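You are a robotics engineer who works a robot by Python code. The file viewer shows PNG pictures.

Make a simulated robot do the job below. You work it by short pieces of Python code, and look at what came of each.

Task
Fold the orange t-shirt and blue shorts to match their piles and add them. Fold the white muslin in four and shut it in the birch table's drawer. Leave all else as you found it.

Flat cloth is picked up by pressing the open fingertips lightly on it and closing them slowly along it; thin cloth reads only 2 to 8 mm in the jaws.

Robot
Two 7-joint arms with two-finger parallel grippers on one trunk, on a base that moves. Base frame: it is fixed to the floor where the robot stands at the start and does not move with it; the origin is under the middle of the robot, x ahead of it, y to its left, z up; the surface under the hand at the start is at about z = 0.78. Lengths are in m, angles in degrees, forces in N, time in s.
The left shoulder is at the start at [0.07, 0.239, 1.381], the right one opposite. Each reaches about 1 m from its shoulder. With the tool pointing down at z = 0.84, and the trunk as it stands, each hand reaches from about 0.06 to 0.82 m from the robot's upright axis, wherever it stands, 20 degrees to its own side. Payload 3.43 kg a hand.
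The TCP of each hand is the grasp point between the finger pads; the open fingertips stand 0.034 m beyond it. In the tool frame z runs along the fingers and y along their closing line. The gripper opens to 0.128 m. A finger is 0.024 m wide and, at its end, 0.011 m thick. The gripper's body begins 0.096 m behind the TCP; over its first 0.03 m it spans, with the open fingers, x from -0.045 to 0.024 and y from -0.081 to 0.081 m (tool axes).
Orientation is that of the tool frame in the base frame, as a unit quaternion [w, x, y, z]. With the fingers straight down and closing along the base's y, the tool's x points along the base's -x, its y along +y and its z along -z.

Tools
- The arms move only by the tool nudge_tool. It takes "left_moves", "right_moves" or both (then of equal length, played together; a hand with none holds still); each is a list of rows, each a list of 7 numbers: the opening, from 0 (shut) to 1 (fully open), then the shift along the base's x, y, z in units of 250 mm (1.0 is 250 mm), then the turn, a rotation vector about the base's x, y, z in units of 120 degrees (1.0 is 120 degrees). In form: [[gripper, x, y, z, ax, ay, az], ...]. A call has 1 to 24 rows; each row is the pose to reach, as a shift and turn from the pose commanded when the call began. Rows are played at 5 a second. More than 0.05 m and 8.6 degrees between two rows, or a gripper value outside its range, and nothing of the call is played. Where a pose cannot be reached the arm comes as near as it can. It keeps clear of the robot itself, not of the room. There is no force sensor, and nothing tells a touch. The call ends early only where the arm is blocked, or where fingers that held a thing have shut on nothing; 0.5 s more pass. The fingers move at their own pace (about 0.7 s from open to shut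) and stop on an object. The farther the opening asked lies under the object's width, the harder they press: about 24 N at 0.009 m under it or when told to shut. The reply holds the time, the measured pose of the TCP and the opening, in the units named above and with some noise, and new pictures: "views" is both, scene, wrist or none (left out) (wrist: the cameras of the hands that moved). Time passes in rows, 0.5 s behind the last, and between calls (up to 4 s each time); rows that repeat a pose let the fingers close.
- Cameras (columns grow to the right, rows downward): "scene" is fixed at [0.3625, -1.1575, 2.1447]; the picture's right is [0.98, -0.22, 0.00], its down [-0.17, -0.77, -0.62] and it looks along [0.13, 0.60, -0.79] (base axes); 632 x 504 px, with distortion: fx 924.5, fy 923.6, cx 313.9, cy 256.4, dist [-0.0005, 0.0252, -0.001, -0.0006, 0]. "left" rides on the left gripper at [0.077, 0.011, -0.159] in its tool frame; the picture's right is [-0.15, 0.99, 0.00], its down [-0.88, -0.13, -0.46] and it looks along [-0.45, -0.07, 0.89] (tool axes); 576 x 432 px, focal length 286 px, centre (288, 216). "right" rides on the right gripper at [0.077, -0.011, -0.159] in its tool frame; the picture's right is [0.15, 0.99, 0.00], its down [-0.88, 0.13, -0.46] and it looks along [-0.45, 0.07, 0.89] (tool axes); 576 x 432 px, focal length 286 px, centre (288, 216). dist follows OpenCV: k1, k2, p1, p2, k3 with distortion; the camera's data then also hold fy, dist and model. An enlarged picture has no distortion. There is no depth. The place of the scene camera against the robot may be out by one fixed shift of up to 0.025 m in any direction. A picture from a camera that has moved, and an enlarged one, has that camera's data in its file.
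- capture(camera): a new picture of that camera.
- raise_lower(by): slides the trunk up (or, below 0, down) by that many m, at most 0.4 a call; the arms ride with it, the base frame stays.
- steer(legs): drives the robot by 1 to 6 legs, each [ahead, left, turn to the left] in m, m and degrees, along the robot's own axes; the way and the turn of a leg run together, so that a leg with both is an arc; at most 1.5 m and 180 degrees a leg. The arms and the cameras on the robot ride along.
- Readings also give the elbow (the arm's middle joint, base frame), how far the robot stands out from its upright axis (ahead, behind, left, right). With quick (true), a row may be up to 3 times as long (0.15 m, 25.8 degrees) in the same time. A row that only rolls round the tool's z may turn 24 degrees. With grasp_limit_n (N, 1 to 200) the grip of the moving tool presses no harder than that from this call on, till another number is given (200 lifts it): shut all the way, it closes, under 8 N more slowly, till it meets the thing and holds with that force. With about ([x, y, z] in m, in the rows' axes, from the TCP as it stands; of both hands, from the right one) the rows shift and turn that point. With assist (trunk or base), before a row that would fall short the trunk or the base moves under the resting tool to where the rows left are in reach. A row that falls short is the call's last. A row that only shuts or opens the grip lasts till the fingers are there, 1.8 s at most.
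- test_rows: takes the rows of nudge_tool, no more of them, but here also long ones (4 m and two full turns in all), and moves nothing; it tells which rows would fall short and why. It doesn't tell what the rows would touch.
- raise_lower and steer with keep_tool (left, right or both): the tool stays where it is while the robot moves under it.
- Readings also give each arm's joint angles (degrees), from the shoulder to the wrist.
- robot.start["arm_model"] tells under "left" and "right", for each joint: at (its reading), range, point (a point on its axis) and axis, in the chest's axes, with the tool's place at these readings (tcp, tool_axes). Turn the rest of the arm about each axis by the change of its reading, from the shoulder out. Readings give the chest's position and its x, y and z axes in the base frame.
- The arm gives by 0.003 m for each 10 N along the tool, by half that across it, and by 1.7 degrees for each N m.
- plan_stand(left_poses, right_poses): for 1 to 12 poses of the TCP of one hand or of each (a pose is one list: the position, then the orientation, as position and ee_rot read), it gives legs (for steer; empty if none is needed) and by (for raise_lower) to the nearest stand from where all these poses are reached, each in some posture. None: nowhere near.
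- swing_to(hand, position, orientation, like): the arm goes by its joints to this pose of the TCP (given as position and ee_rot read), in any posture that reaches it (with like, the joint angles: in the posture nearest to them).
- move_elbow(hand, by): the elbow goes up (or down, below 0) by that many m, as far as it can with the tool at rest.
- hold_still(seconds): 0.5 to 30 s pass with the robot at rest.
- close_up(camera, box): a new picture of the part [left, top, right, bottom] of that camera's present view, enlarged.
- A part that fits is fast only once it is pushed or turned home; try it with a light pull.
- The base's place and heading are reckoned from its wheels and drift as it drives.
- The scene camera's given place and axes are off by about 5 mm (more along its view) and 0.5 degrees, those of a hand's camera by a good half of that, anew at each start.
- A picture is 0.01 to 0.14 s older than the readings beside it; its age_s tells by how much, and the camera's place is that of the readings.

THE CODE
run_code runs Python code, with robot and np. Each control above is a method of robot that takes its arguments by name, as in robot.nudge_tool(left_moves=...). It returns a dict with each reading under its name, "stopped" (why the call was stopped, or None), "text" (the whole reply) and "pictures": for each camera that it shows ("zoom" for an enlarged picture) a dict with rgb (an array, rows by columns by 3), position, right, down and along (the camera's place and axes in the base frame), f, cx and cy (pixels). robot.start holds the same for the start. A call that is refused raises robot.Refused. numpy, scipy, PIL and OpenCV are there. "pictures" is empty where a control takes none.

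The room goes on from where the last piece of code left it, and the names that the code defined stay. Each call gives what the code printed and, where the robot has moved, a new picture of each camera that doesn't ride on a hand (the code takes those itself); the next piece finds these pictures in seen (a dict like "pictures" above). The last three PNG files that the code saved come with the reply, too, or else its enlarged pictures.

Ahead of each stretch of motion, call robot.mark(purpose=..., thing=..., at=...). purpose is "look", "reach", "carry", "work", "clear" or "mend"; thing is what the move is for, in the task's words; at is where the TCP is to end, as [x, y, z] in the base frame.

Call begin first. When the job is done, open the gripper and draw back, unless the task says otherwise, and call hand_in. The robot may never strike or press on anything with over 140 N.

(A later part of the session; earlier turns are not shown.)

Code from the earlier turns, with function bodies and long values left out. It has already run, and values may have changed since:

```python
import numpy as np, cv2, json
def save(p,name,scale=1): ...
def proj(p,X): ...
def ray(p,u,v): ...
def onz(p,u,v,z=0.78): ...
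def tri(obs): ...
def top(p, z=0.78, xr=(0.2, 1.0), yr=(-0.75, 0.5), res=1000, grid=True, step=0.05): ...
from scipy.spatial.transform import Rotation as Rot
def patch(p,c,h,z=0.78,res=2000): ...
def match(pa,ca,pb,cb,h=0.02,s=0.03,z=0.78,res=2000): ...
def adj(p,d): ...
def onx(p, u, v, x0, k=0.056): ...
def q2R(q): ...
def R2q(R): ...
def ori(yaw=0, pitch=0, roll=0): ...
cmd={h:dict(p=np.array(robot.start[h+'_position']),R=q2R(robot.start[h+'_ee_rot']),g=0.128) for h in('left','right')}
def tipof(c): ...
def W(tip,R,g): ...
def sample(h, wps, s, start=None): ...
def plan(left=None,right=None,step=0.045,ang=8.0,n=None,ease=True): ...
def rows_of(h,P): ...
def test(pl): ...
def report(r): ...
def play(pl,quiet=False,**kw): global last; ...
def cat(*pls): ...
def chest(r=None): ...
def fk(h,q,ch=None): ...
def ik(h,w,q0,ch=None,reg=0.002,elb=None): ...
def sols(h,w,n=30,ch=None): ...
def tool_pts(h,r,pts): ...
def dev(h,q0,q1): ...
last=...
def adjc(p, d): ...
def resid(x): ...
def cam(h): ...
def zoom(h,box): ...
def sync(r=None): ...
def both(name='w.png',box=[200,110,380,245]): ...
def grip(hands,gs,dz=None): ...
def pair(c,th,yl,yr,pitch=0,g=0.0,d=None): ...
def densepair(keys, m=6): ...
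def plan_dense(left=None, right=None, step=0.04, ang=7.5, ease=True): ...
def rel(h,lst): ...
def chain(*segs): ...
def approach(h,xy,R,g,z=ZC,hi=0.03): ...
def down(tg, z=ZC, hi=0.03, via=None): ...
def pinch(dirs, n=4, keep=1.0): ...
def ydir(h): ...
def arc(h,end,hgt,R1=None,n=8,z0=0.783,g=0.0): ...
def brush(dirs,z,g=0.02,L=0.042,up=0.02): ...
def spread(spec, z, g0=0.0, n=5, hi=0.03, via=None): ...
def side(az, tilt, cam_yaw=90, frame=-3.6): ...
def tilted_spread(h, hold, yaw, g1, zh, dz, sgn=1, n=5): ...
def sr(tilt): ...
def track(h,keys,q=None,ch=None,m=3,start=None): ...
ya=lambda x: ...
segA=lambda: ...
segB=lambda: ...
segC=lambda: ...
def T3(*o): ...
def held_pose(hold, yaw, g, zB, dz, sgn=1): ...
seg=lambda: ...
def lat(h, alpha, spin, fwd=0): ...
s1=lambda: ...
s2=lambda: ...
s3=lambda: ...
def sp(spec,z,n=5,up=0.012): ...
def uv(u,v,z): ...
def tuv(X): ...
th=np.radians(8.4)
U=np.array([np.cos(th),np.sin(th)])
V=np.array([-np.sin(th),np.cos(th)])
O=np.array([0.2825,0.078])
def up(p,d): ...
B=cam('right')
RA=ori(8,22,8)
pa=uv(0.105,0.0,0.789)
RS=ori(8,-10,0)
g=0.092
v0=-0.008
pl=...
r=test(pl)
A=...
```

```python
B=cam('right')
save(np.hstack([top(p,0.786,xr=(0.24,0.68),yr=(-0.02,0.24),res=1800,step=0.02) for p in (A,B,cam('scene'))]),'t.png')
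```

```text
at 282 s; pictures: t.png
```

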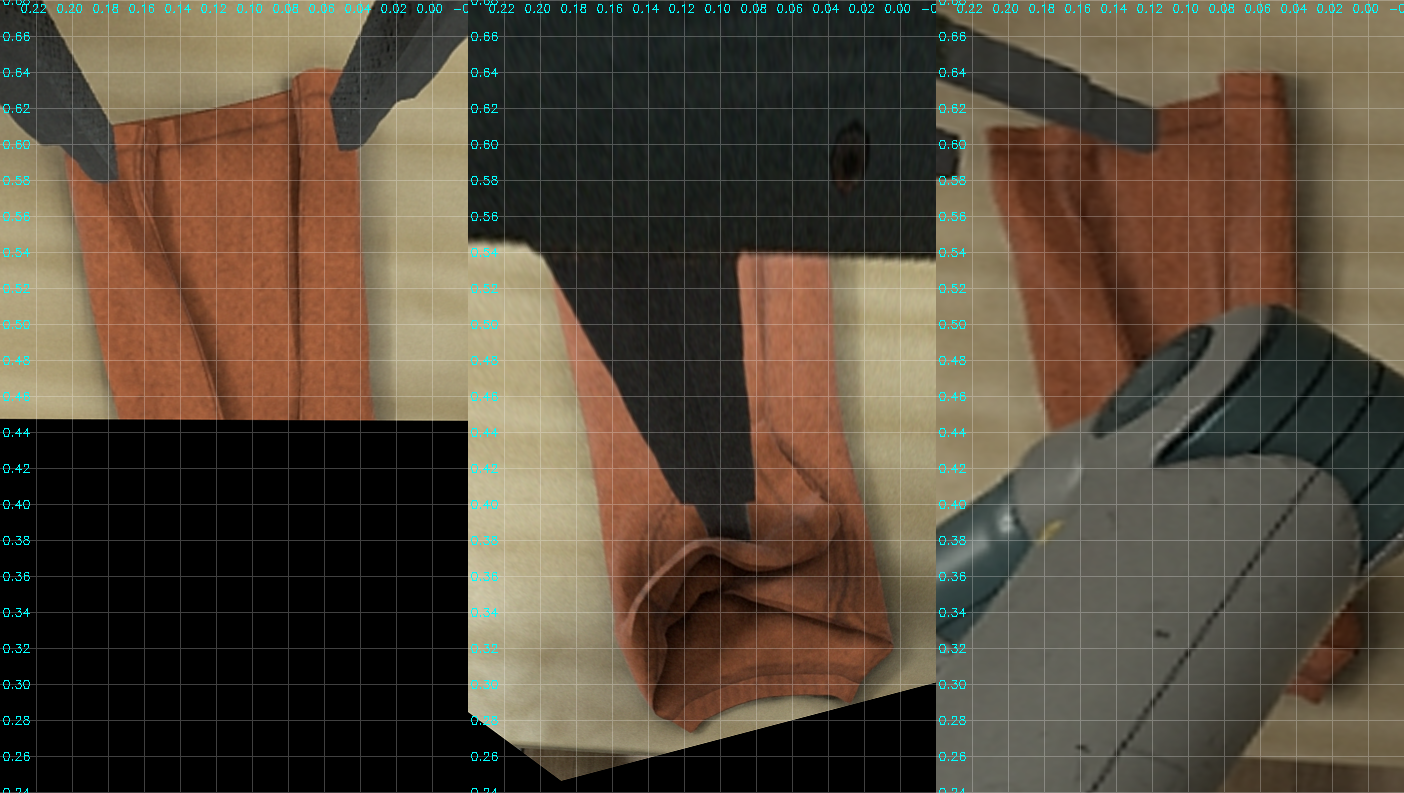

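```python
def frame(o,t):
    global O,U,V,th
    O=np.array(o,float); th=np.radians(t); U=np.array([np.cos(th),np.sin(th)]); V=np.array([-np.sin(th),np.cos(th)])
frame([0.282,0.072],9.3)
def moveW(w,o0,t0,o1,t1):
    Rz=Rot.from_rotvec([0,0,np.radians(t1-t0)]); t=tipof(w).copy()
    q=Rz.apply(t-np.r_[o0,0])+np.r_[o1,0]; return W(q,Rz*w['R'],w['g'])
O0=O.copy(); O1=np.array([0.194,0.084])
RS=ori(9,-6,0)
wl=W(uv(0.27,-0.002,0.7845),RS,0.09); wr=cmd['right']
wl1=moveW(wl,O0,9.3,O1,-3.6); wr1=moveW(wr,O0,9.3,O1,-3.6)
wr1=W(tipof(wr1)-[0,0,0.0015],ori(-4,10,6),0)
qL=track('left',[wl,wl1]); qR=track('right',[wr1])
frame(O1,-3.6)
def latw(h,u,v,z,alpha,spin,g,fwd=0):
    s=1 if h=='left' else -1
    return W(uv(u,s*v,z),Rot.from_rotvec([0,0,th])*lat(h,alpha,spin,fwd),g)
def foldkeys(h,ug=0.04,uf=0.168,v=0.036,zend=0.80,k=0.9):
    out=[];r_=uf-ug
    for a in (20,45,70,90,110,135,160,180):
        t=np.radians(a); sp=min(180,a+12*np.sin(t))
        out.append(latw(h,uf-r_*np.cos(t),v,0.782+k*r_*np.sin(t)+(zend-0.782)*a/180,32*np.cos(np.radians(sp))**2,sp,0))
    return out
for h,q,st in(('left',qL,wl1),('right',qR,wr1)):
    track(h,[latw(h,0.10,0.10,0.86,60,0,0.045),latw(h,0.04,0.11,0.80,32,0,0.045),latw(h,0.04,0.036,0.778,32,0,0.045)]+foldkeys(h),q=q,start=st)
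```

```text
l [0.55 0.11 0.78] [  56.   24.  -89.   84. -114.   77. -109.] 0.0 elb [0.41 0.39 1.16] wr [0.58 0.11 1.05] d 0.62
l [0.46 0.07 0.78] [  55.   22.  -94.   96. -120.   80. -106.] 0.0 elb [0.4  0.37 1.14] wr [0.49 0.06 1.05] d 0.56
r [0.3  0.08 0.79] [  48.    7. -111.  114. -149.   87.  -58.] 0.0 elb [ 0.38 -0.26  1.09] wr [0.25 0.05 1.05] d 0.48
l [0.3  0.18 0.86] [  41.   64.  -92.  132. -126.   45. -114.] 0.0 elb [0.21 0.61 1.22] wr [0.31 0.31 1.09] d 0.38
l [0.24 0.19 0.8 ] [ -17.   55.  -32.  116.  -90.   47. -171.] 4.06 elb [0.02 0.58 1.12] wr [0.26 0.39 0.98] d 0.47
l [0.24 0.12 0.78] [  -3.   54.  -56.  112.  -90.   33. -171.] 3.31 elb [0.08 0.57 1.1 ] wr [0.25 0.33 0.94] d 0.49
l [0.24 0.12 0.82] [ -19.   44.  -27.  112.  -83.   54. -158.] 0.49 elb [-0.    0.53  1.07] wr [0.26 0.36 0.94] d 0.49
l [0.27 0.12 0.87] [ -15.   42.  -26.  104.  -63.   62. -142.] 0.0 elb [0.01 0.52 1.06] wr [0.29 0.38 0.92] d 0.53
l [0.32 0.11 0.9 ] [  -7.   40.  -29.   96.  -50.   67. -120.] 0.0 elb [0.06 0.51 1.04] wr [0.34 0.38 0.9 ] d 0.57
l [0.36 0.11 0.91] [  0.  41. -34.  93. -47.  66. -98.] 0.0 elb [0.1  0.51 1.05] wr [0.38 0.38 0.91] d 0.58
l [0.41 0.11 0.9 ] [  9.  44. -41.  93. -50.  60. -74.] 0.0 elb [0.15 0.52 1.06] wr [0.42 0.37 0.94] d 0.58
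l [0.45 0.1  0.88] [ 21.  45. -52.  92. -58.  54. -42.] 0.0 elb [0.2  0.53 1.09] wr [0.47 0.36 0.97] d 0.58
l [0.48 0.1  0.84] [ 28.  43. -60.  88. -65.  50. -16.] 0.0 elb [0.24 0.52 1.1 ] wr [0.5  0.34 0.97] d 0.60
l [0.49 0.1  0.8 ] [ 30.  41. -63.  82. -65.  50.  -3.] 0.0 elb [0.25 0.5  1.09] wr [0.51 0.33 0.94] d 0.62
r [ 0.29 -0.02  0.86] [  53.   39. -111.  135. -153.   55.  -67.] 0.0 elb [ 0.35 -0.48  1.16] wr [ 0.28 -0.16  1.09] d 0.36
r [ 0.23 -0.03  0.8 ] [  24.   51.  -98.  117. -163.    8.  -87.] 0.0 elb [ 0.19 -0.55  1.11] wr [ 0.21 -0.26  0.94] d 0.46
r [0.23 0.05 0.78] [  20.   41.  -94.  112. -163.   14.  -88.] 0.0 elb [ 0.19 -0.49  1.06] wr [ 0.22 -0.18  0.92] d 0.49
r [0.24 0.05 0.82] [  20.   43.  -90.  116. -151.   11.  -76.] 0.0 elb [ 0.18 -0.51  1.07] wr [ 0.22 -0.2   0.94] d 0.47
r [0.27 0.04 0.87] [  34.   43. -107.  111. -137.  -16.  -53.] 0.0 elb [ 0.25 -0.51  1.1 ] wr [ 0.25 -0.22  0.92] d 0.50
r [0.32 0.04 0.9 ] [  45.   39. -119.  103. -135.  -36.  -21.] 0.0 elb [ 0.31 -0.48  1.12] wr [ 0.3  -0.23  0.9 ] d 0.53
r [0.36 0.04 0.91] [  53.   37. -124.  101. -130.  -39.    2.] 0.0 elb [ 0.34 -0.47  1.15] wr [ 0.34 -0.23  0.91] d 0.54
r [0.4  0.03 0.9 ] [  61.   35. -129.  101. -124.  -35.   22.] 0.0 elb [ 0.38 -0.46  1.19] wr [ 0.39 -0.23  0.94] d 0.54
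r [0.45 0.03 0.88] [  70.   31. -134.  100. -115.  -26.   44.] 0.0 elb [ 0.42 -0.44  1.23] wr [ 0.43 -0.22  0.97] d 0.55
r [0.48 0.03 0.84] [  74.   25. -140.   95. -108.  -23.   65.] 0.0 elb [ 0.44 -0.4   1.25] wr [ 0.46 -0.2   0.97] d 0.57
r [0.49 0.03 0.8 ] [  73.   21. -144.   89. -107.  -25.   82.] 0.0 elb [ 0.45 -0.37  1.23] wr [ 0.47 -0.2   0.94] d 0.60
at 282 s; pictures: none, as the robot has not moved
```

```python
def tkeys(**kw):
    r=robot.test_rows(**{h+'_moves':rows_of(h,k) for h,k in kw.items()}); print(r['text']); return r
for fwd in (0,12,-12):
    K={h:[st,latw(h,0.10,0.10,0.86,60,0,0.045,fwd/2),latw(h,0.04,0.11,0.80,32,0,0.045,fwd),latw(h,0.04,0.036,0.778,32,0,0.045,fwd)]+foldkeys(h) for h,st in(('left',wl1),('right',wr1))}
    print(fwd); tkeys(**K)
```

```text
0
right hand would fall short: row 11, 12 (row 11: joint 5 at its end (1 is at the shoulder); short by 0.019 m and 143.0 degrees; another posture of the arm reaches the last pose; with assist the robot looks for a place from which the rows are in reach)
12
right hand would fall short: row 11, 12 (row 11: joint 5 at its end (1 is at the shoulder); short by 0.019 m and 144.0 degrees; another posture of the arm reaches the last pose; with assist the robot looks for a place from which the rows are in reach)
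-12
left hand would fall short: row 3, 4, 5 (row 3: joint 7 at its end (1 is at the shoulder); short by 0.033 m and 10.0 degrees; another posture of the arm reaches the last pose; with assist the robot looks for a place from which the rows are in reach)
right hand would fall short: row 11, 12 (row 11: joint 5 at its end (1 is at the shoulder); short by 0.019 m and 144.0 degrees; another posture of the arm reaches the last pose; with assist the robot looks for a place from which the rows are in reach)
at 282 s; pictures: scene
```

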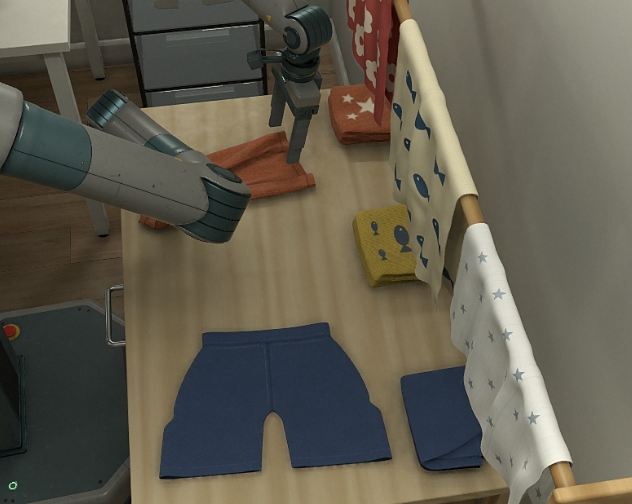

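```python
_rows_of=rows_of
def rows_of(h,P):
    rows=np.array(_rows_of(h,P),float); prev=np.zeros(3)
    for r in rows:
        v=r[4:]*120; n=np.linalg.norm(v)
        if n>1e-6:
            alt=v*(1-360/n)
            if np.linalg.norm(alt-prev)<np.linalg.norm(v-prev): v=alt
        r[4:]=v/120; prev=v
    return rows.tolist()
for fwd in (0,10):
    K={h:[st,latw(h,0.10,0.10,0.86,60,0,0.045,fwd/2),latw(h,0.04,0.11,0.80,32,0,0.045,fwd),latw(h,0.04,0.036,0.778,32,0,0.045,fwd)]+foldkeys(h) for h,st in(('left',wl1),('right',wr1))}
    print(fwd); tkeys(**K)
```

```text
0
every row is in reach
10
every row is in reach
at 282 s; pictures: scene
```

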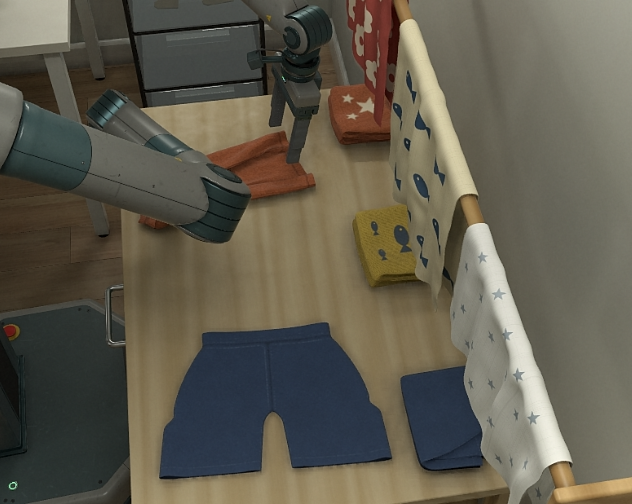

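```python
frame(O0,9.3)
robot.mark(purpose='work',thing='orange t-shirt, slide shoulders over the edge',at=[0.30,0.08,0.82])
pl=down({'left':(uv(0.27,-0.002,0)[:2],RS,0.09,0.7845)},hi=0.03)
play(pl)
wl=dict(cmd['left']); wr=dict(cmd['right']); tr=tipof(wr).copy()
pl={'left':[],'right':[]}
for i in range(1,10):
    s=(1-np.cos(np.pi*i/9))/2; o=O0+(O1-O0)*s; t=9.3+(-3.6-9.3)*s
    pl['left'].append(moveW(wl,O0,9.3,o,t))
    k=moveW(wr,O0,9.3,o,t); pl['right'].append(W(tipof(k)-[0,0,0.002*s],ori(8-12*s,22-12*s,8-2*s),0))
r=test(pl)
if 'every row' in r['text'] and last['left_position'][2]>0:
    play(pl); frame(O1,-3.6); A=cam('left'); B=cam('right'); save(A,'l.png',2); save(B,'r.png',2)
```

```text
left tip [0.5476 0.1126 0.7859] err mm [-1.1 -1.2  1.4] deg 0.1 gap 0.0891 elbow [0.4079, 0.387, 1.161] q [56.8, 24.5, -89.4, 84.8, -114.2, 77.5, -108.2]
right tip [0.3858 0.093  0.7904] err mm [-0.6 -0.4  2.4] deg 0.1 gap 0.0 elbow [0.41, -0.245, 1.119] q [54.2, 4.6, -115.3, 109.7, -157.2, 84.4, -65.9]
t 283.6 stopped None chest [0.0047, 0.0009, 1.3812]
9 rows: every row is in reach
left tip [0.4639 0.0638 0.7857] err mm [ 0.3 -1.3  1.2] deg 0.4 gap 0.0891 elbow [0.401, 0.373, 1.142] q [54.5, 22.4, -93.5, 97.4, -120.4, 80.8, -105.0]
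right tip [0.3011 0.0812 0.7883] err mm [ 0.5 -0.4  2.3] deg 0.3 gap 0.0 elbow [0.385, -0.256, 1.089] q [48.7, 6.3, -111.1, 114.8, -149.5, 87.4, -57.8]
t 285.9 stopped None chest [0.0045, 0.0007, 1.3806]
at 286 s; pictures: scene, l.png, r.png
```

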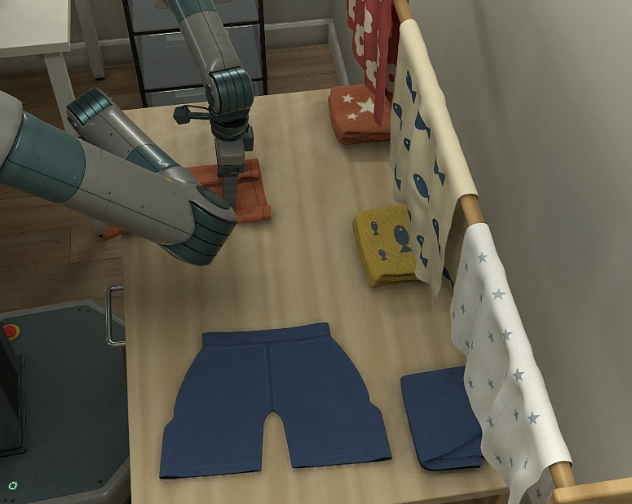

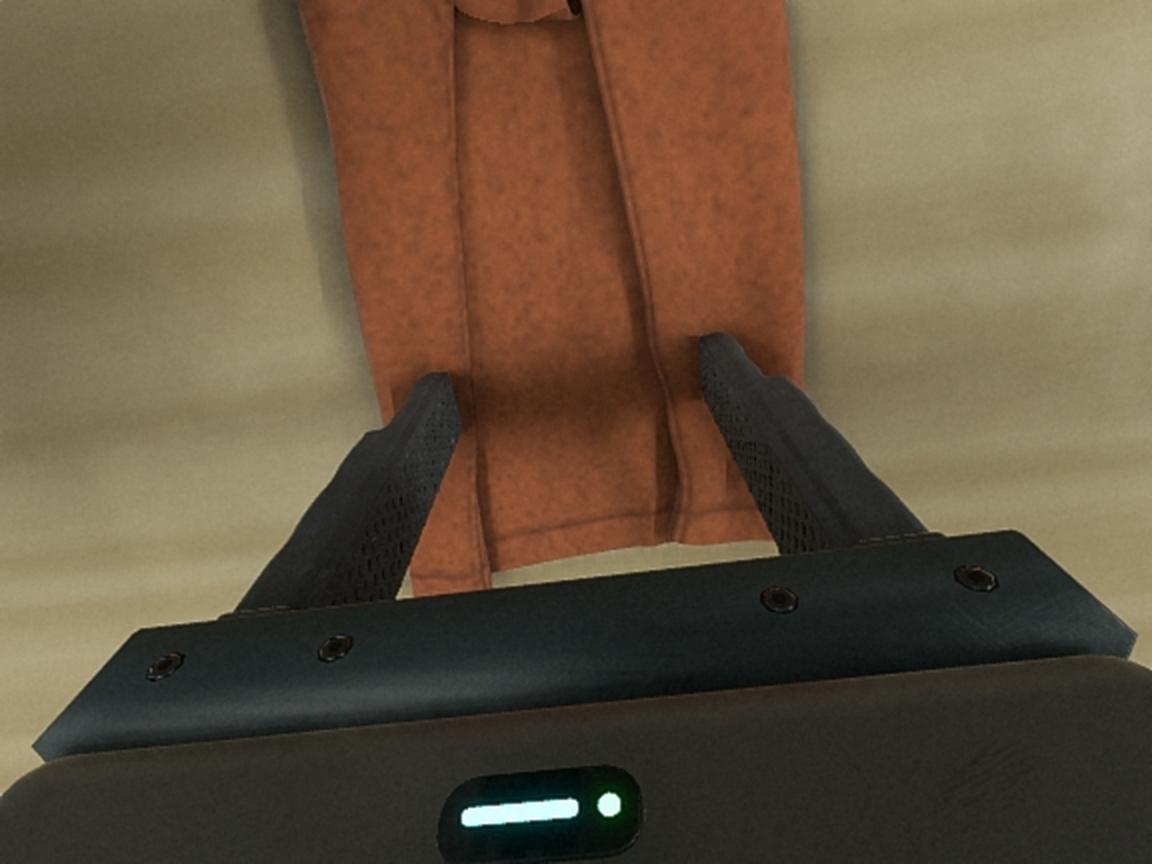

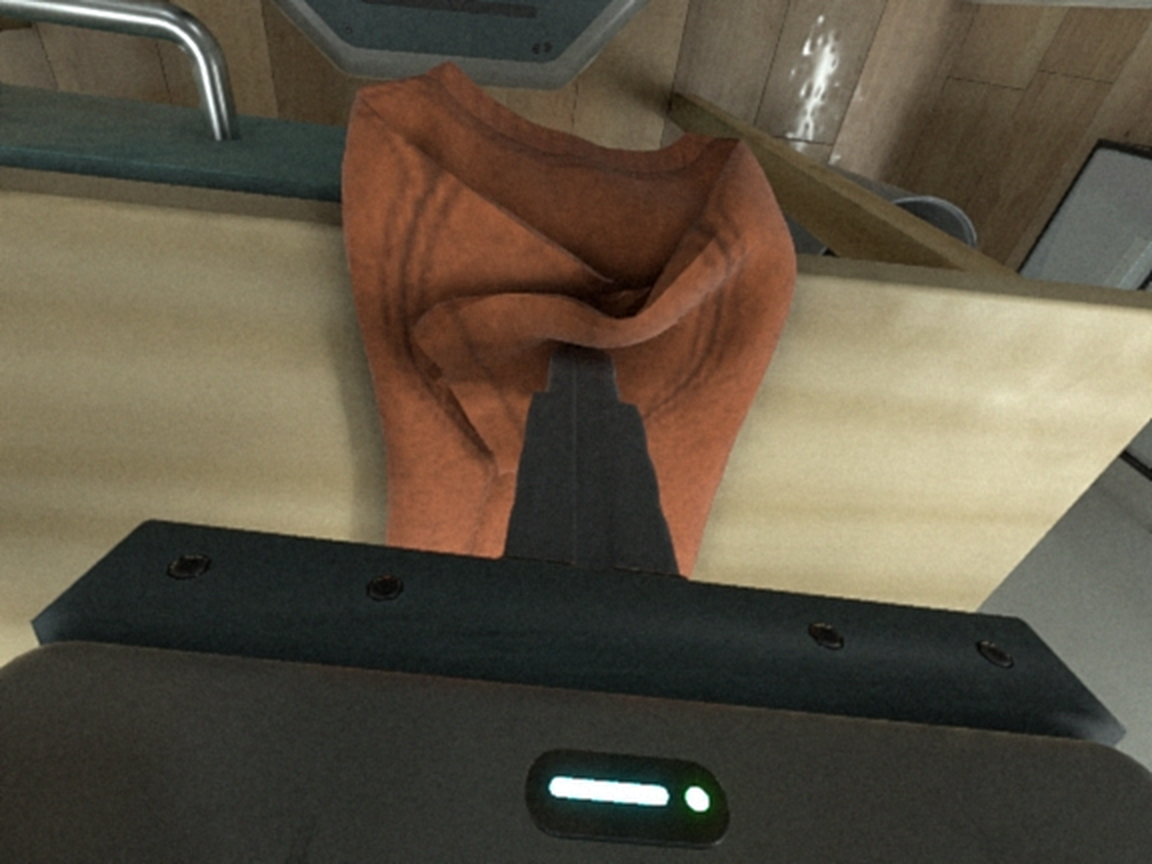

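```python
robot.mark(purpose='reach',thing='orange t-shirt, both shoulders',at=uv(0.04,0.065,0.80))
tl=tipof(cmd['left']).copy(); tr=tipof(cmd['right']).copy()
pl=plan(left=[W(tl+[0,0.004,0.035],ori(-4,-4,-6),0.085),latw('left',0.14,0.09,0.86,60,0,0.06,4),latw('left',0.04,0.115,0.80,32,0,0.055,8)],
        right=[W(tr+[0,-0.004,0.04],ori(-4,8,10),0.0),latw('right',0.07,0.09,0.85,58,0,0.04,0),latw('right',0.04,0.115,0.80,32,0,0.055,0)])
r=test(pl)
if 'every row' in r['text']:
    play(pl); A=cam('left'); B=cam('right'); save(A,'l.png',2); save(B,'r.png',2); zs=zoom('scene',[70,140,290,315]); save(zs,'s.png',1.5)
```

```text
10 rows: every row is in reach
left tip [0.24   0.1951 0.8001] err mm [-1.1 -1.2  0.2] deg 0.4 gap 0.0562 elbow [0.228, 0.608, 1.228] q [51.5, 62.3, -133.6, 110.1, -138.8, -20.6, -107.0]
right tip [ 0.2262 -0.0344  0.8004] err mm [-0.4 -1.   0.5] deg 0.3 gap 0.0548 elbow [0.185, -0.555, 1.114] q [24.2, 51.5, -98.5, 117.4, -165.1, 7.4, -85.4]
t 290.9 stopped None chest [0.0026, 0.0006, 1.3817]
at 291 s; pictures: scene, l.png, r.png, s.png
```

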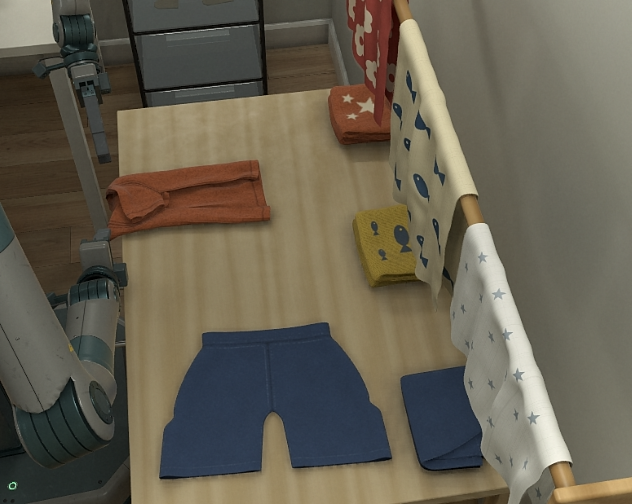

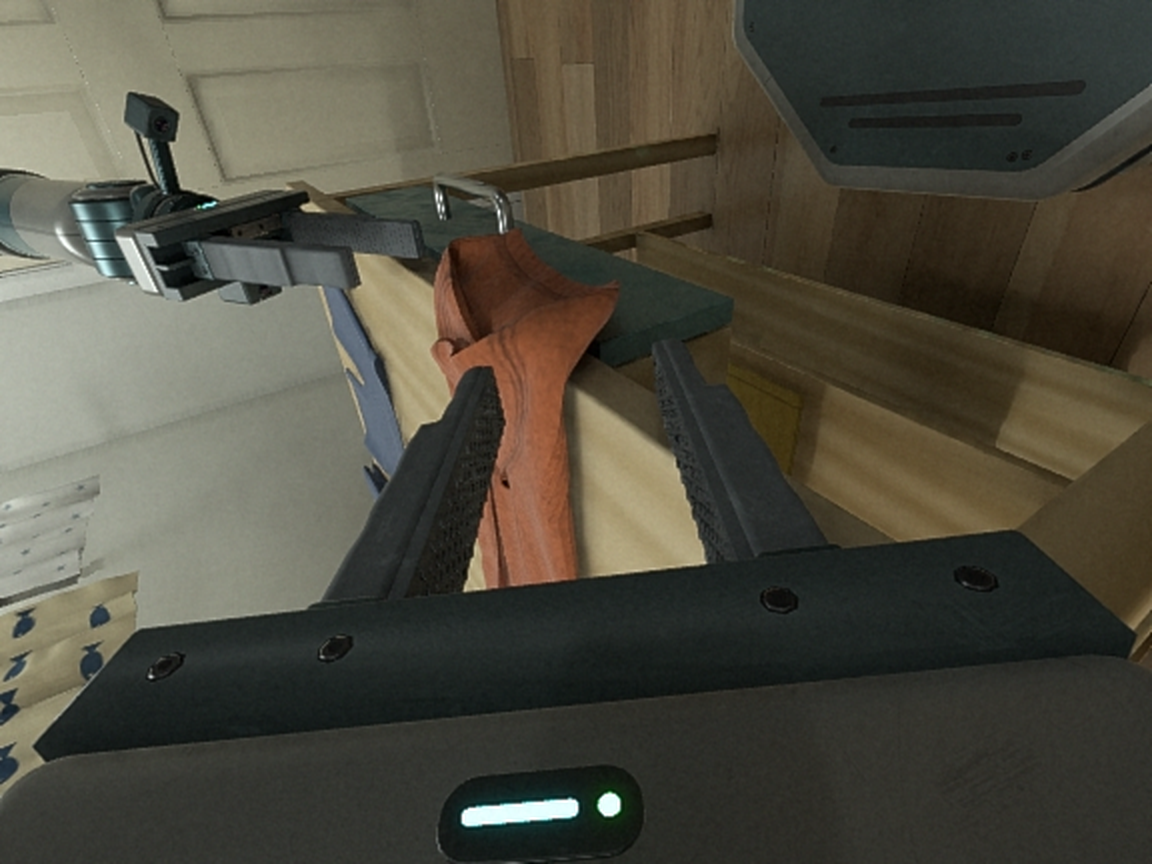

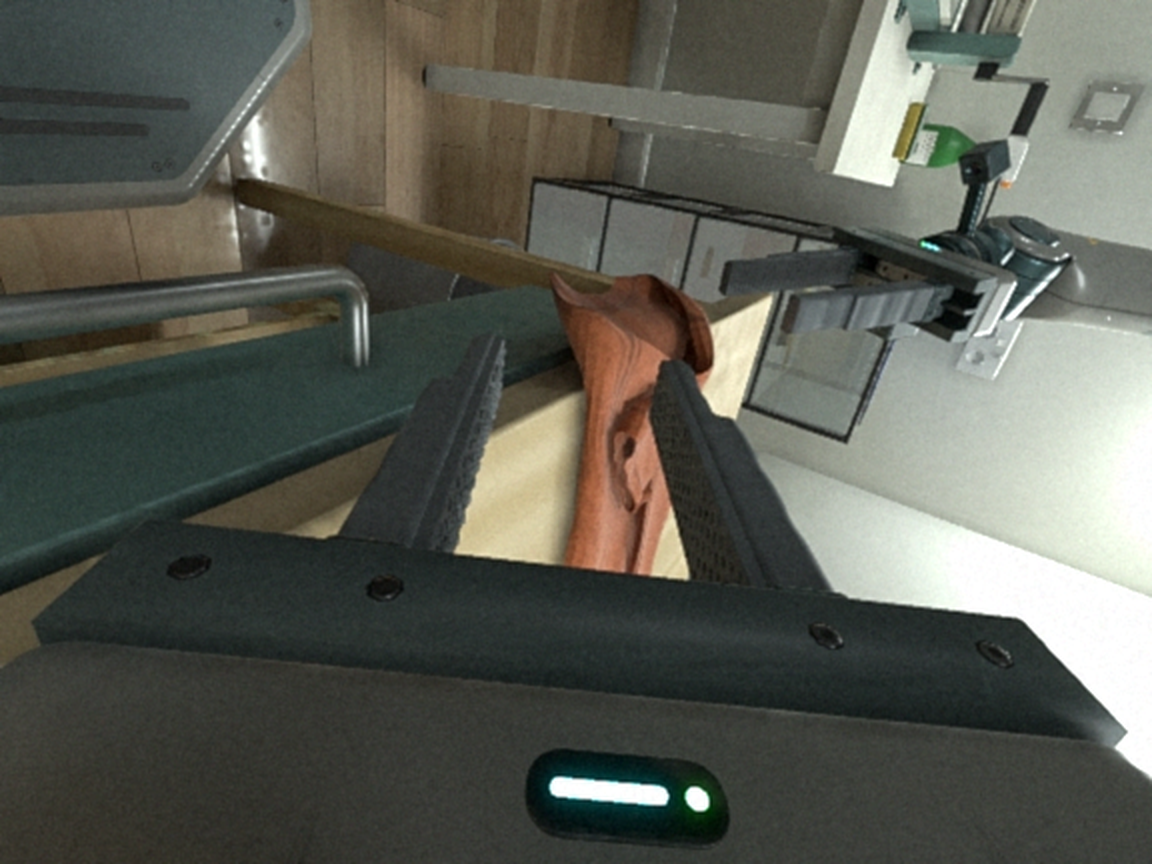

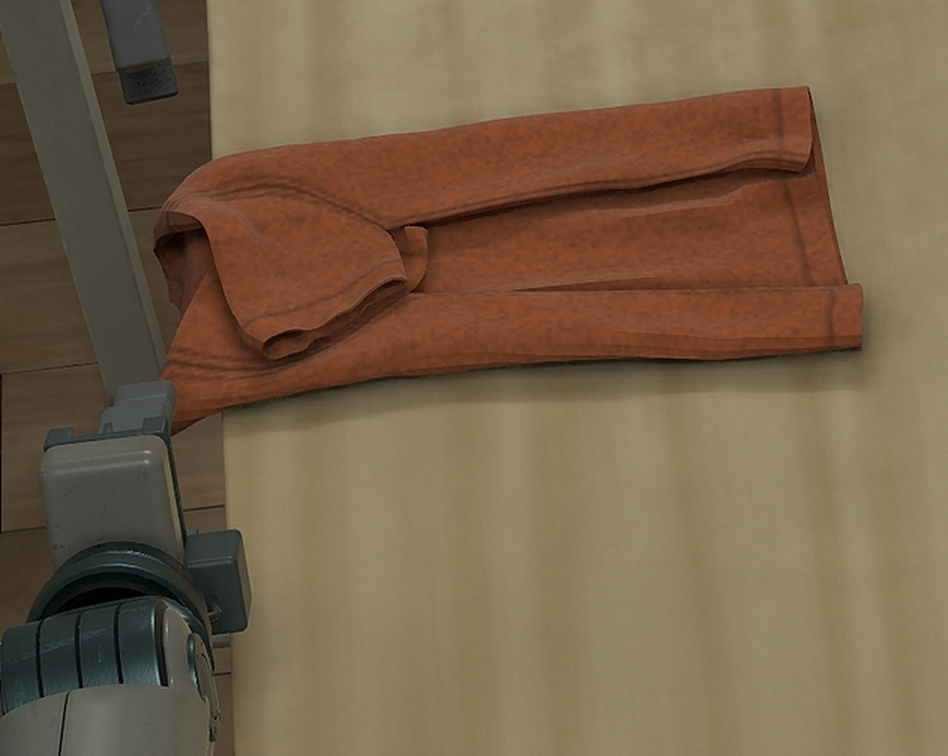

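```python
za=zoom('left',[200,100,340,205]); zb=zoom('right',[250,115,390,220]); save(za,'a.png',1.5); save(zb,'b.png',1.5)
```

```text
at 291 s; pictures: a.png, b.png
```

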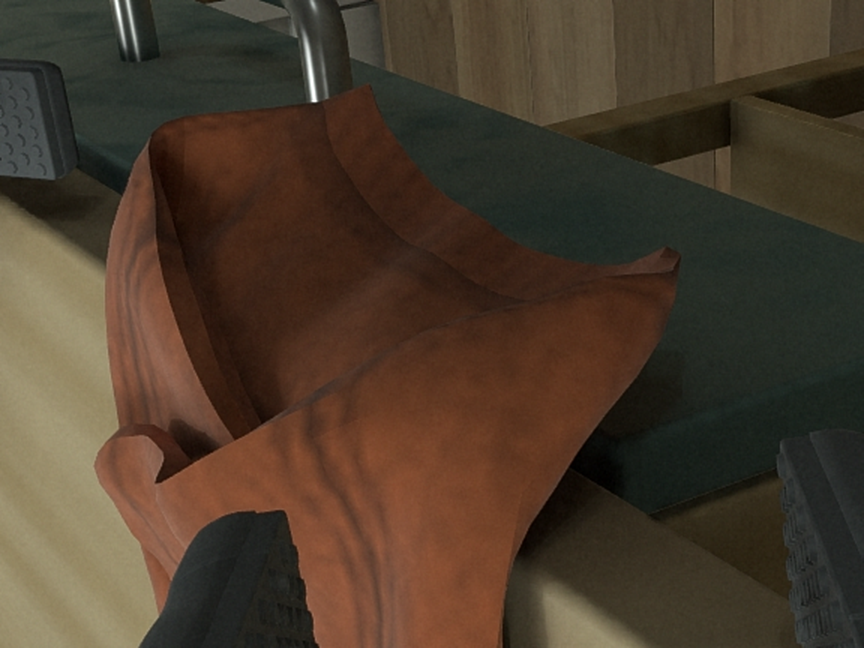

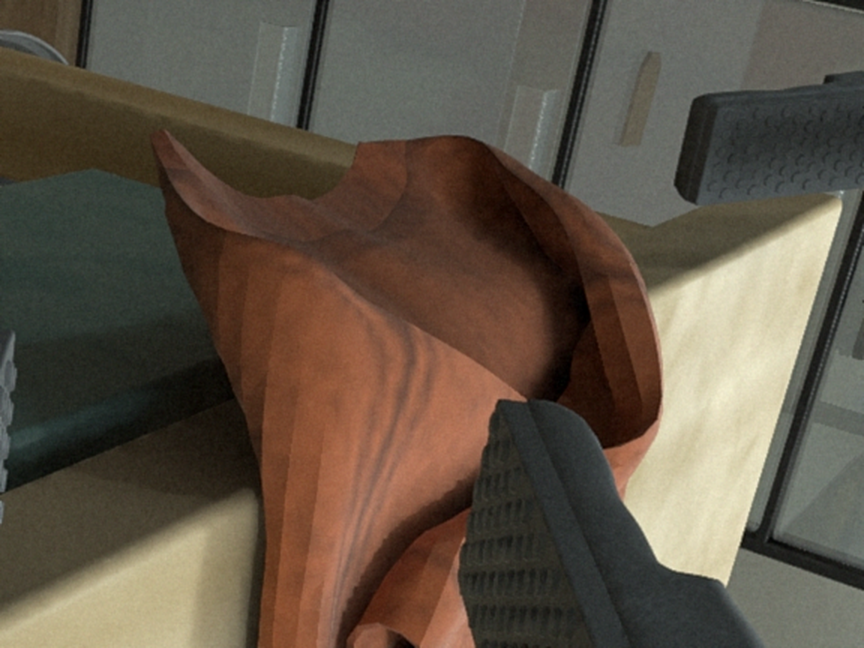

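```python
print('R collar',tuv(T3((za,370,87,1.5),(zb,162,130,1.5))))
print('L collar',tuv(T3((za,668,248,1.5),(zb,358,142,1.5))))
print('R shoulder',tuv(T3((za,160,128,1.5),(zb,228,232,1.5))))
print('L sh',tuv(T3((za,675,280,1.5),(zb,410,140,1.5))))
print('L arch',tuv(T3((za,305,408,1.5),(zb,615,245,1.5))))
print('drawer bottom-left corner',tuv(T3((A,733,300,2),(zb,95,168,1.5))))
# project a few probe points
for nm,p in(('edge',[uv(0.0635,v,0.7785) for v in(-0.1,-0.075,0.075,0.1)]),):
    print(nm,(proj(za,np.array(p))*1.5).round(0),(proj(zb,np.array(p))*1.5).round(0))
def ray_on_v(p,u_,v_,vv,s=1.5):
    a=onz(p,u_/s,v_/s,0.70); c=np.array(p['position']); ta,tc=tuv(a),tuv(c); k=(vv-tc[1])/(ta[1]-tc[1]); return (tc+(ta-tc)*k).round(4)
for pt in((520,545),(570,460),(620,395),(670,320)): print('L bound',[ray_on_v(za,*pt,vv) for vv in (0.06,0.07)])
for pt in((260,480),(235,390),(205,320)): print('R bound',[ray_on_v(zb,*pt,vv) for vv in (-0.06,-0.07)])
print('drawer top corner',[ray_on_v(za,630,440,vv) for vv in (0.04,0.05,0.06)],[ray_on_v(za,650,512,vv) for vv in (0.04,0.05,0.06)])
save(top(zs,0.786,xr=(0.18,0.58),yr=(-0.04,0.2),res=2200,step=0.02),'t.png')
```

```text
[0.2149 0.0414 0.7372] [0.0005 0.0005]
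R collar [ 0.0236 -0.0412  0.7372]
[0.2322 0.1253 0.7301] [0.0007 0.0007]
L collar [0.0355 0.0436 0.7301]
[0.2186 0.0128 0.7692] [0.0007 0.0007]
R shoulder [ 0.0291 -0.0695  0.7692]
[0.2328 0.1365 0.7367] [0.0001 0.0001]
L sh [0.0354 0.0548 0.7367]
[0.2394 0.1197 0.7924] [0.0031 0.0031]
L arch [0.043  0.0385 0.7924]
[0.2578 0.1356 0.6583] [0. 0.]
drawer bottom-left corner [0.0604 0.0556 0.6583]
edge [[ 96. 267.]
 [139. 298.]
 [532. 571.]
 [631. 641.]] [[132. 535.]
 [229. 488.]
 [599. 309.]
 [639. 290.]]
L bound [array([0.0679, 0.06  , 0.7714]), array([0.0617, 0.07  , 0.7772])]
L bound [array([0.0565, 0.06  , 0.7613]), array([0.0509, 0.07  , 0.7676])]
L bound [array([0.0486, 0.06  , 0.7515]), array([0.0434, 0.07  , 0.7583])]
L bound [array([0.0392, 0.06  , 0.7416]), array([0.0344, 0.07  , 0.7489])]
R bound [array([ 0.0673, -0.06  ,  0.7755]), array([ 0.0628, -0.07  ,  0.7808])]
R bound [array([ 0.0546, -0.06  ,  0.7686]), array([ 0.0506, -0.07  ,  0.7742])]
R bound [array([ 0.0455, -0.06  ,  0.7616]), array([ 0.0419, -0.07  ,  0.7675])]
drawer top corner [array([0.0679, 0.04  , 0.7362]), array([0.0623, 0.05  , 0.7431]), array([0.0566, 0.06  , 0.75  ])] [array([0.083 , 0.04  , 0.7326]), array([0.0767, 0.05  , 0.7396]), array([0.0704, 0.06  , 0.7466])]
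at 291 s; pictures: t.png
```

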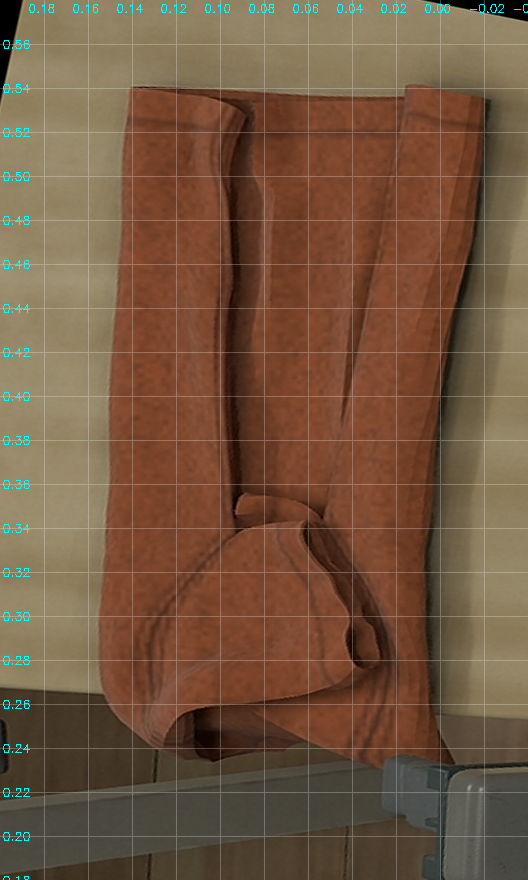

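```python
def R2(h,theta,alpha,fwd):
    s=1 if h=='left' else -1
    return Rot.from_rotvec([0,0,th])*Rot.from_rotvec([0,np.radians(theta),0])*lat(h,alpha,0,fwd)
def lowtip(h,u,v,z,g,R):
    # waypoint from the place of the lower finger's inner tip
    s=1 if h=='left' else -1
    y=R.apply([0,1,0]); y=y if y[2]>0 else -y
    return W(np.array(uv(u,s*v,z))+y*g/2,R,g)
def fold2(h,ug=0.036,uf=0.170,v=0.036,zend=0.802,k=0.88,a0=22,fwd=15,angs=(20,45,70,90,110,135,160,180)):
    s=1 if h=='left' else -1; out=[];r_=uf-ug
    for a in angs:
        t=np.radians(a); sp=min(180,a+12*np.sin(t)); c=np.cos(np.radians(sp))
        al=(a0 if c>0 else 33)*c*abs(c)
        out.append(W(uv(uf-r_*np.cos(t),s*v,0.782+k*r_*np.sin(t)+(zend-0.782)*a/180),R2(h,sp,al,fwd),0))
    return out
for al,fw in((22,15),(28,15)):
    K={}
    for h,z in(('left',0.735),('right',0.738)):
        R=R2(h,0,al,fw); K[h]=[lowtip(h,0.030,0.09,z+0.02,0.07,R),lowtip(h,0.043,0.04,z,0.07,R),lowtip(h,0.037,0.036,0.782,0.0,R)]+fold2(h,a0=al,fwd=fw)
    tkeys(**K)
    for h in K: track(h,K[h])
```

```text
every row is in reach
l [0.23 0.16 0.79] [  38.   58. -125.  103. -132.  -33. -114.] 0.0 elb [0.21 0.59 1.17] wr [0.18 0.4  0.89] d 0.53
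l [0.24 0.11 0.77] [  34.   52. -120.  101. -127.  -29. -118.] 0.0 elb [0.21 0.56 1.13] wr [0.19 0.35 0.87] d 0.54
l [0.23 0.12 0.78] [  34.   54. -120.  104. -127.  -29. -119.] 0.0 elb [0.21 0.57 1.15] wr [0.18 0.36 0.88] d 0.53
l [0.24 0.12 0.82] [  52.   53. -136.  110. -129.  -27.  -90.] 0.0 elb [0.27 0.57 1.19] wr [0.23 0.37 0.93] d 0.50
l [0.27 0.12 0.87] [  64.   50. -146.  110. -133.  -37.  -52.] 0.0 elb [0.32 0.56 1.23] wr [0.28 0.37 0.95] d 0.50
l [0.32 0.11 0.9 ] [  70.   49. -146.  109. -138.  -39.  -15.] 0.0 elb [0.34 0.55 1.26] wr [0.33 0.37 0.97] d 0.50
l [0.37 0.11 0.91] [  75.   45. -146.  103. -144.  -42.   17.] 0.0 elb [0.36 0.53 1.27] wr [0.39 0.37 0.98] d 0.53
l [0.41 0.11 0.91] [  77.   43. -146.   99. -142.  -42.   39.] 0.0 elb [0.38 0.52 1.28] wr [0.43 0.36 0.99] d 0.55
l [0.46 0.1  0.88] [  80.   39. -146.   96. -141.  -35.   64.] 0.0 elb [0.4  0.5  1.29] wr [0.47 0.35 1.  ] d 0.56
l [0.49 0.1  0.84] [  79.   32. -146.   86. -154.  -35.   99.] 0.0 elb [0.43 0.45 1.29] wr [0.53 0.32 0.99] d 0.61
l [0.5 0.1 0.8] [  74.   25. -146.   69. -163.  -48.  122.] 0.0 elb [0.44 0.41 1.25] wr [0.57 0.32 0.95] d 0.67
r [0.22 0.   0.79] [  -6.   44.  -69.  110. -163.   -1.  -98.] 0.0 elb [ 0.04 -0.51  1.05] wr [ 0.14 -0.23  0.89] d 0.50
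r [0.24 0.05 0.77] [  -4.   37.  -70.  105. -163.    1.  -98.] 0.0 elb [ 0.06 -0.47  1.02] wr [ 0.16 -0.18  0.87] d 0.52
r [0.23 0.05 0.78] [  -6.   38.  -69.  108. -163.    2.  -99.] 0.0 elb [ 0.05 -0.48  1.03] wr [ 0.15 -0.19  0.88] d 0.51
r [0.24 0.05 0.82] [   8.   43.  -79.  115. -145.    7.  -86.] 0.0 elb [ 0.12 -0.51  1.05] wr [ 0.19 -0.2   0.93] d 0.47
r [0.27 0.04 0.87] [  25.   45.  -95.  116. -126.   -3.  -67.] 0.0 elb [ 0.2  -0.52  1.09] wr [ 0.24 -0.21  0.95] d 0.47
r [0.32 0.04 0.9 ] [  42.   45. -108.  116. -115.  -11.  -41.] 0.0 elb [ 0.28 -0.52  1.13] wr [ 0.29 -0.22  0.97] d 0.47
r [0.36 0.04 0.91] [  60.   39. -126.  111. -117.  -21.   -7.] 0.0 elb [ 0.36 -0.49  1.19] wr [ 0.35 -0.22  0.98] d 0.49
r [0.41 0.03 0.91] [  66.   36. -130.  107. -112.  -24.   13.] 0.0 elb [ 0.39 -0.47  1.22] wr [ 0.39 -0.22  0.99] d 0.51
r [0.46 0.03 0.88] [  72.   32. -133.  103. -104.  -19.   33.] 0.0 elb [ 0.42 -0.44  1.24] wr [ 0.43 -0.21  1.  ] d 0.53
r [0.49 0.03 0.84] [  79.   20. -146.   92. -115.  -24.   73.] 0.0 elb [ 0.46 -0.37  1.28] wr [ 0.49 -0.2   0.99] d 0.58
r [0.5  0.03 0.8 ] [  75.   16. -146.   77. -143.  -34.  114.] 0.0 elb [ 0.46 -0.34  1.25] wr [ 0.54 -0.19  0.95] d 0.64
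every row is in reach
l [0.23 0.16 0.79] [  35.   60. -119.  108. -127.  -22. -120.] 0.0 elb [0.19 0.6  1.18] wr [0.19 0.39 0.91] d 0.51
l [0.24 0.11 0.77] [  30.   54. -111.  107. -120.  -17. -126.] 0.0 elb [0.19 0.57 1.14] wr [0.2  0.34 0.89] d 0.51
l [0.23 0.12 0.78] [  30.   57. -111.  110. -121.  -17. -127.] 0.0 elb [0.19 0.59 1.15] wr [0.19 0.35 0.91] d 0.50
l [0.24 0.12 0.82] [  55.   53. -137.  113. -126.  -20.  -92.] 0.0 elb [0.28 0.57 1.21] wr [0.24 0.36 0.95] d 0.48
l [0.27 0.12 0.87] [  65.   50. -146.  110. -136.  -35.  -49.] 0.0 elb [0.32 0.56 1.23] wr [0.28 0.37 0.95] d 0.50
l [0.32 0.11 0.9 ] [  70.   49. -146.  109. -138.  -39.  -15.] 0.0 elb [0.34 0.55 1.26] wr [0.33 0.37 0.97] d 0.50
l [0.37 0.11 0.91] [  75.   45. -146.  103. -144.  -42.   17.] 0.0 elb [0.36 0.53 1.27] wr [0.39 0.37 0.98] d 0.53
l [0.41 0.11 0.91] [  77.   43. -146.   99. -142.  -42.   39.] 0.0 elb [0.38 0.52 1.28] wr [0.43 0.36 0.99] d 0.55
l [0.46 0.1  0.88] [  80.   39. -146.   96. -141.  -35.   64.] 0.0 elb [0.4  0.5  1.29] wr [0.47 0.35 1.  ] d 0.56
l [0.49 0.1  0.84] [  79.   32. -146.   86. -154.  -35.   99.] 0.0 elb [0.43 0.45 1.29] wr [0.53 0.32 0.99] d 0.61
l [0.5 0.1 0.8] [  74.   25. -146.   69. -163.  -48.  122.] 0.0 elb [0.44 0.41 1.25] wr [0.57 0.32 0.95] d 0.67
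r [0.22 0.01 0.79] [  -8.   43.  -66.  115. -163.   10.  -99.] 0.0 elb [ 0.04 -0.51  1.05] wr [ 0.15 -0.22  0.92] d 0.47
r [0.24 0.06 0.77] [  -5.   36.  -67.  109. -163.   13.  -99.] 0.0 elb [ 0.05 -0.46  1.02] wr [ 0.16 -0.17  0.9 ] d 0.50
r [0.23 0.05 0.78] [  -8.   37.  -66.  113. -163.   13. -100.] 0.0 elb [ 0.03 -0.47  1.03] wr [ 0.15 -0.18  0.91] d 0.48
r [0.24 0.05 0.82] [   6.   42.  -75.  118. -140.   17.  -90.] 0.0 elb [ 0.11 -0.5   1.05] wr [ 0.21 -0.19  0.95] d 0.46
r [0.27 0.04 0.87] [  28.   45.  -98.  116. -115.   -2.  -75.] 0.0 elb [ 0.22 -0.52  1.1 ] wr [ 0.25 -0.21  0.95] d 0.47
r [0.32 0.04 0.9 ] [  45.   44. -112.  116. -110.  -13.  -45.] 0.0 elb [ 0.29 -0.51  1.14] wr [ 0.29 -0.22  0.97] d 0.47
r [0.36 0.04 0.91] [  62.   38. -128.  111. -114.  -23.  -10.] 0.0 elb [ 0.37 -0.48  1.2 ] wr [ 0.35 -0.22  0.98] d 0.49
r [0.41 0.03 0.91] [  68.   35. -132.  107. -110.  -25.   11.] 0.0 elb [ 0.4  -0.46  1.22] wr [ 0.39 -0.22  0.99] d 0.51
r [0.46 0.03 0.88] [  73.   31. -135.  103. -103.  -20.   32.] 0.0 elb [ 0.42 -0.44  1.25] wr [ 0.43 -0.21  1.  ] d 0.53
r [0.49 0.03 0.84] [  79.   20. -146.   92. -115.  -24.   73.] 0.0 elb [ 0.46 -0.37  1.28] wr [ 0.49 -0.2   0.99] d 0.58
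r [0.5  0.03 0.8 ] [  75.   16. -146.   77. -143.  -34.  114.] 0.0 elb [ 0.46 -0.34  1.25] wr [ 0.54 -0.19  0.95] d 0.64
at 291 s; pictures: scene
```

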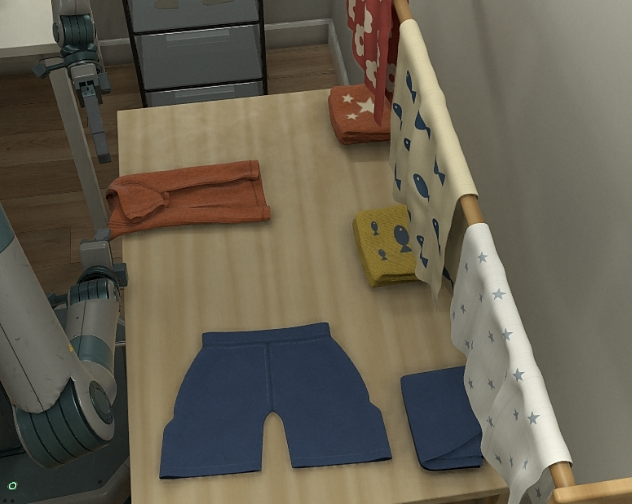

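```python
robot.mark(purpose='reach',thing='orange t-shirt, right shoulder',at=uv(0.035,-0.06,0.785))
AL=26;FW=15
RR=R2('right',0,AL,FW); RL=R2('left',0,AL,FW)
def along(w,d): return W(tipof(w)-w['R'].apply([0,0,d]),w['R'],w['g'])
wi=lowtip('right',0.043,0.040,0.736,0.072,RR)
pl=plan(right=[along(wi,0.055),wi],step=0.025)
r=test(pl)
if 'every row' in r['text']:
    play(pl); A=cam('left'); B=cam('right'); save(B,'r.png',2); za=zoom('left',[200,100,340,205]); save(za,'a.png',1.5)
```

```text
6 rows: every row is in reach
left tip [0.2407 0.1964 0.7996] err mm [-0.4  0.1 -0.3] deg 0.4 gap 0.0562 elbow [0.229, 0.608, 1.228] q [51.9, 62.4, -133.9, 110.1, -139.0, -20.7, -106.7]
right tip [0.2391 0.0552 0.7688] err mm [-0.4 -1.1  0.4] deg 0.2 gap 0.0718 elbow [0.04, -0.464, 1.016] q [-6.8, 35.5, -66.0, 108.5, -156.0, 9.6, -107.7]
t 292.7 stopped None chest [0.002, 0.0011, 1.3804]
at 293 s; pictures: scene, r.png, a.png
```

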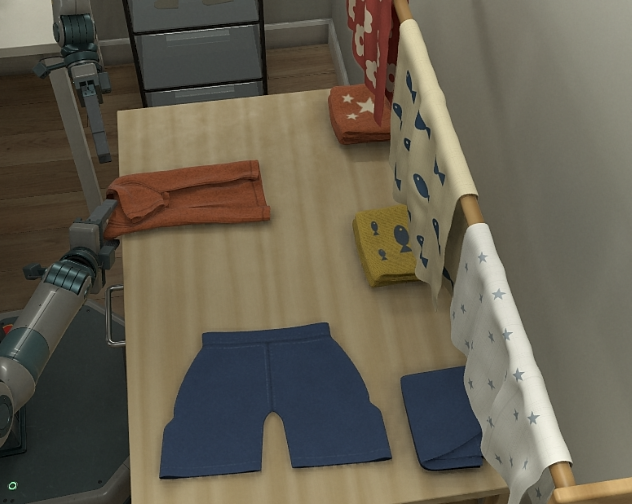

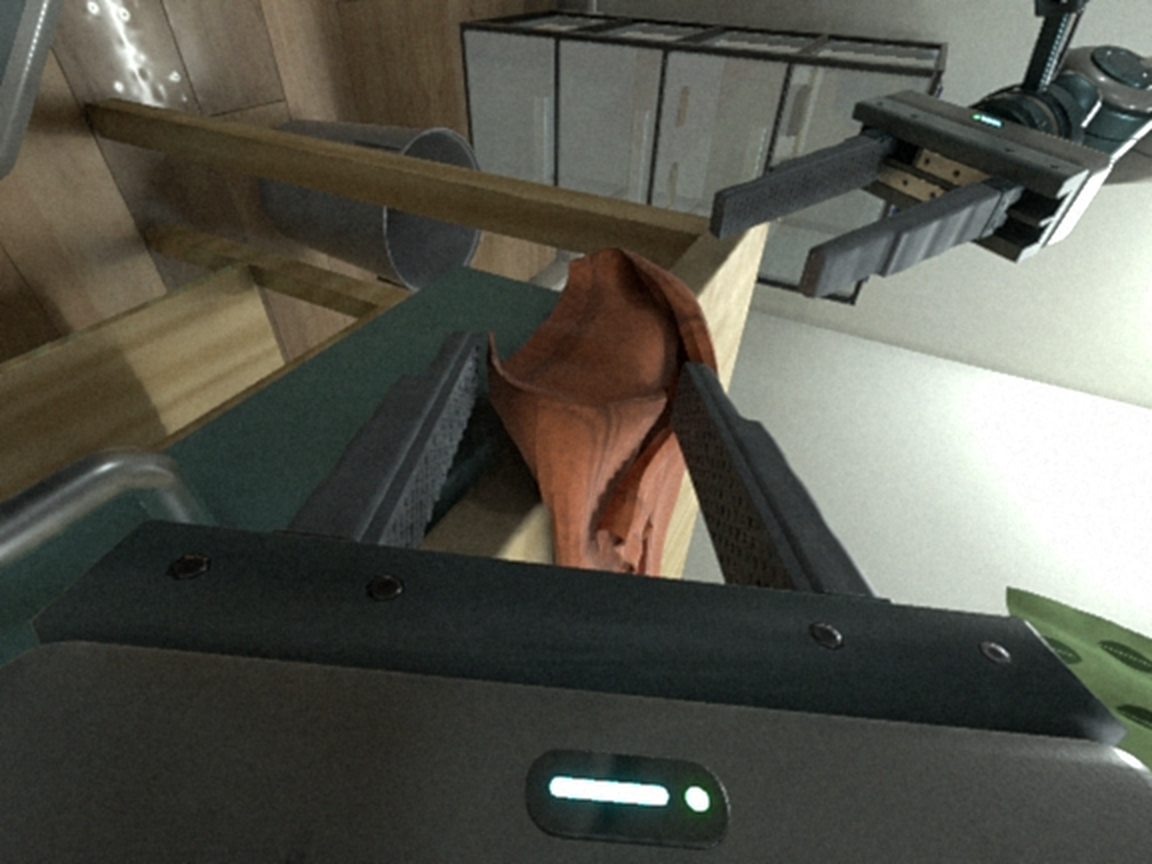

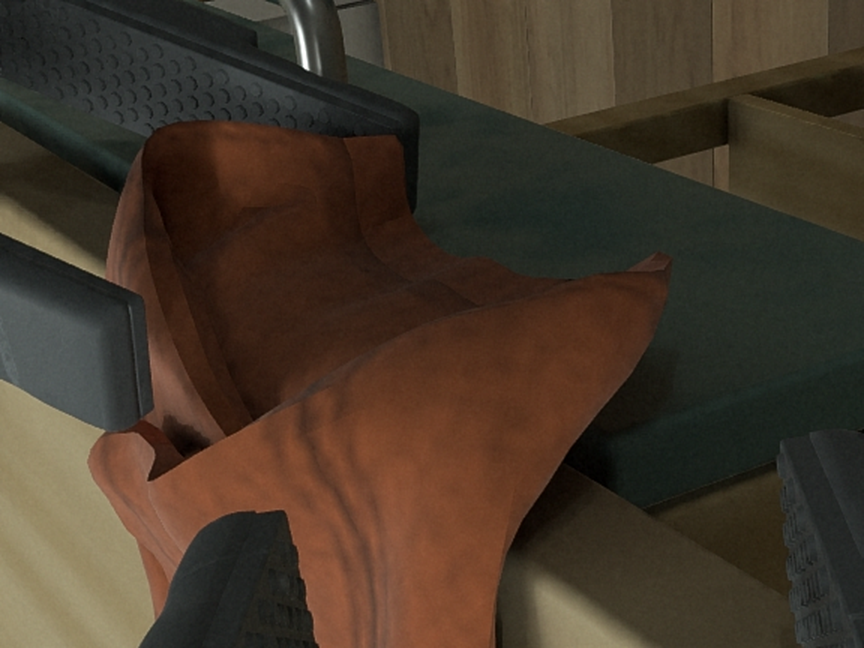

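```python
pl={'right':[lowtip('right',u,v,z,g,RR) for u,v,z,g in((0.039,0.041,0.744,0.066),(0.035,0.041,0.754,0.058),(0.033,0.040,0.766,0.047),(0.034,0.039,0.778,0.036))]}
play(pl); A=cam('left'); B=cam('right'); save(B,'r.png',2); za=zoom('left',[190,85,350,205]); save(za,'a.png',1.5)
```

```text
left tip [0.2406 0.1963 0.7997] err mm [-0.5 -0.  -0.2] deg 0.4 gap 0.0562 elbow [0.229, 0.608, 1.228] q [51.9, 62.3, -134.0, 110.1, -139.0, -20.7, -106.6]
right tip [0.2279 0.0493 0.795 ] err mm [-0.2 -1.2  0.8] deg 0.0 gap 0.0348 elbow [0.01, -0.469, 1.023] q [-12.1, 36.2, -60.2, 114.0, -148.6, 14.0, -117.5]
t 294.1 stopped None chest [0.0018, 0.0011, 1.3807]
at 294 s; pictures: scene, r.png, a.png
```

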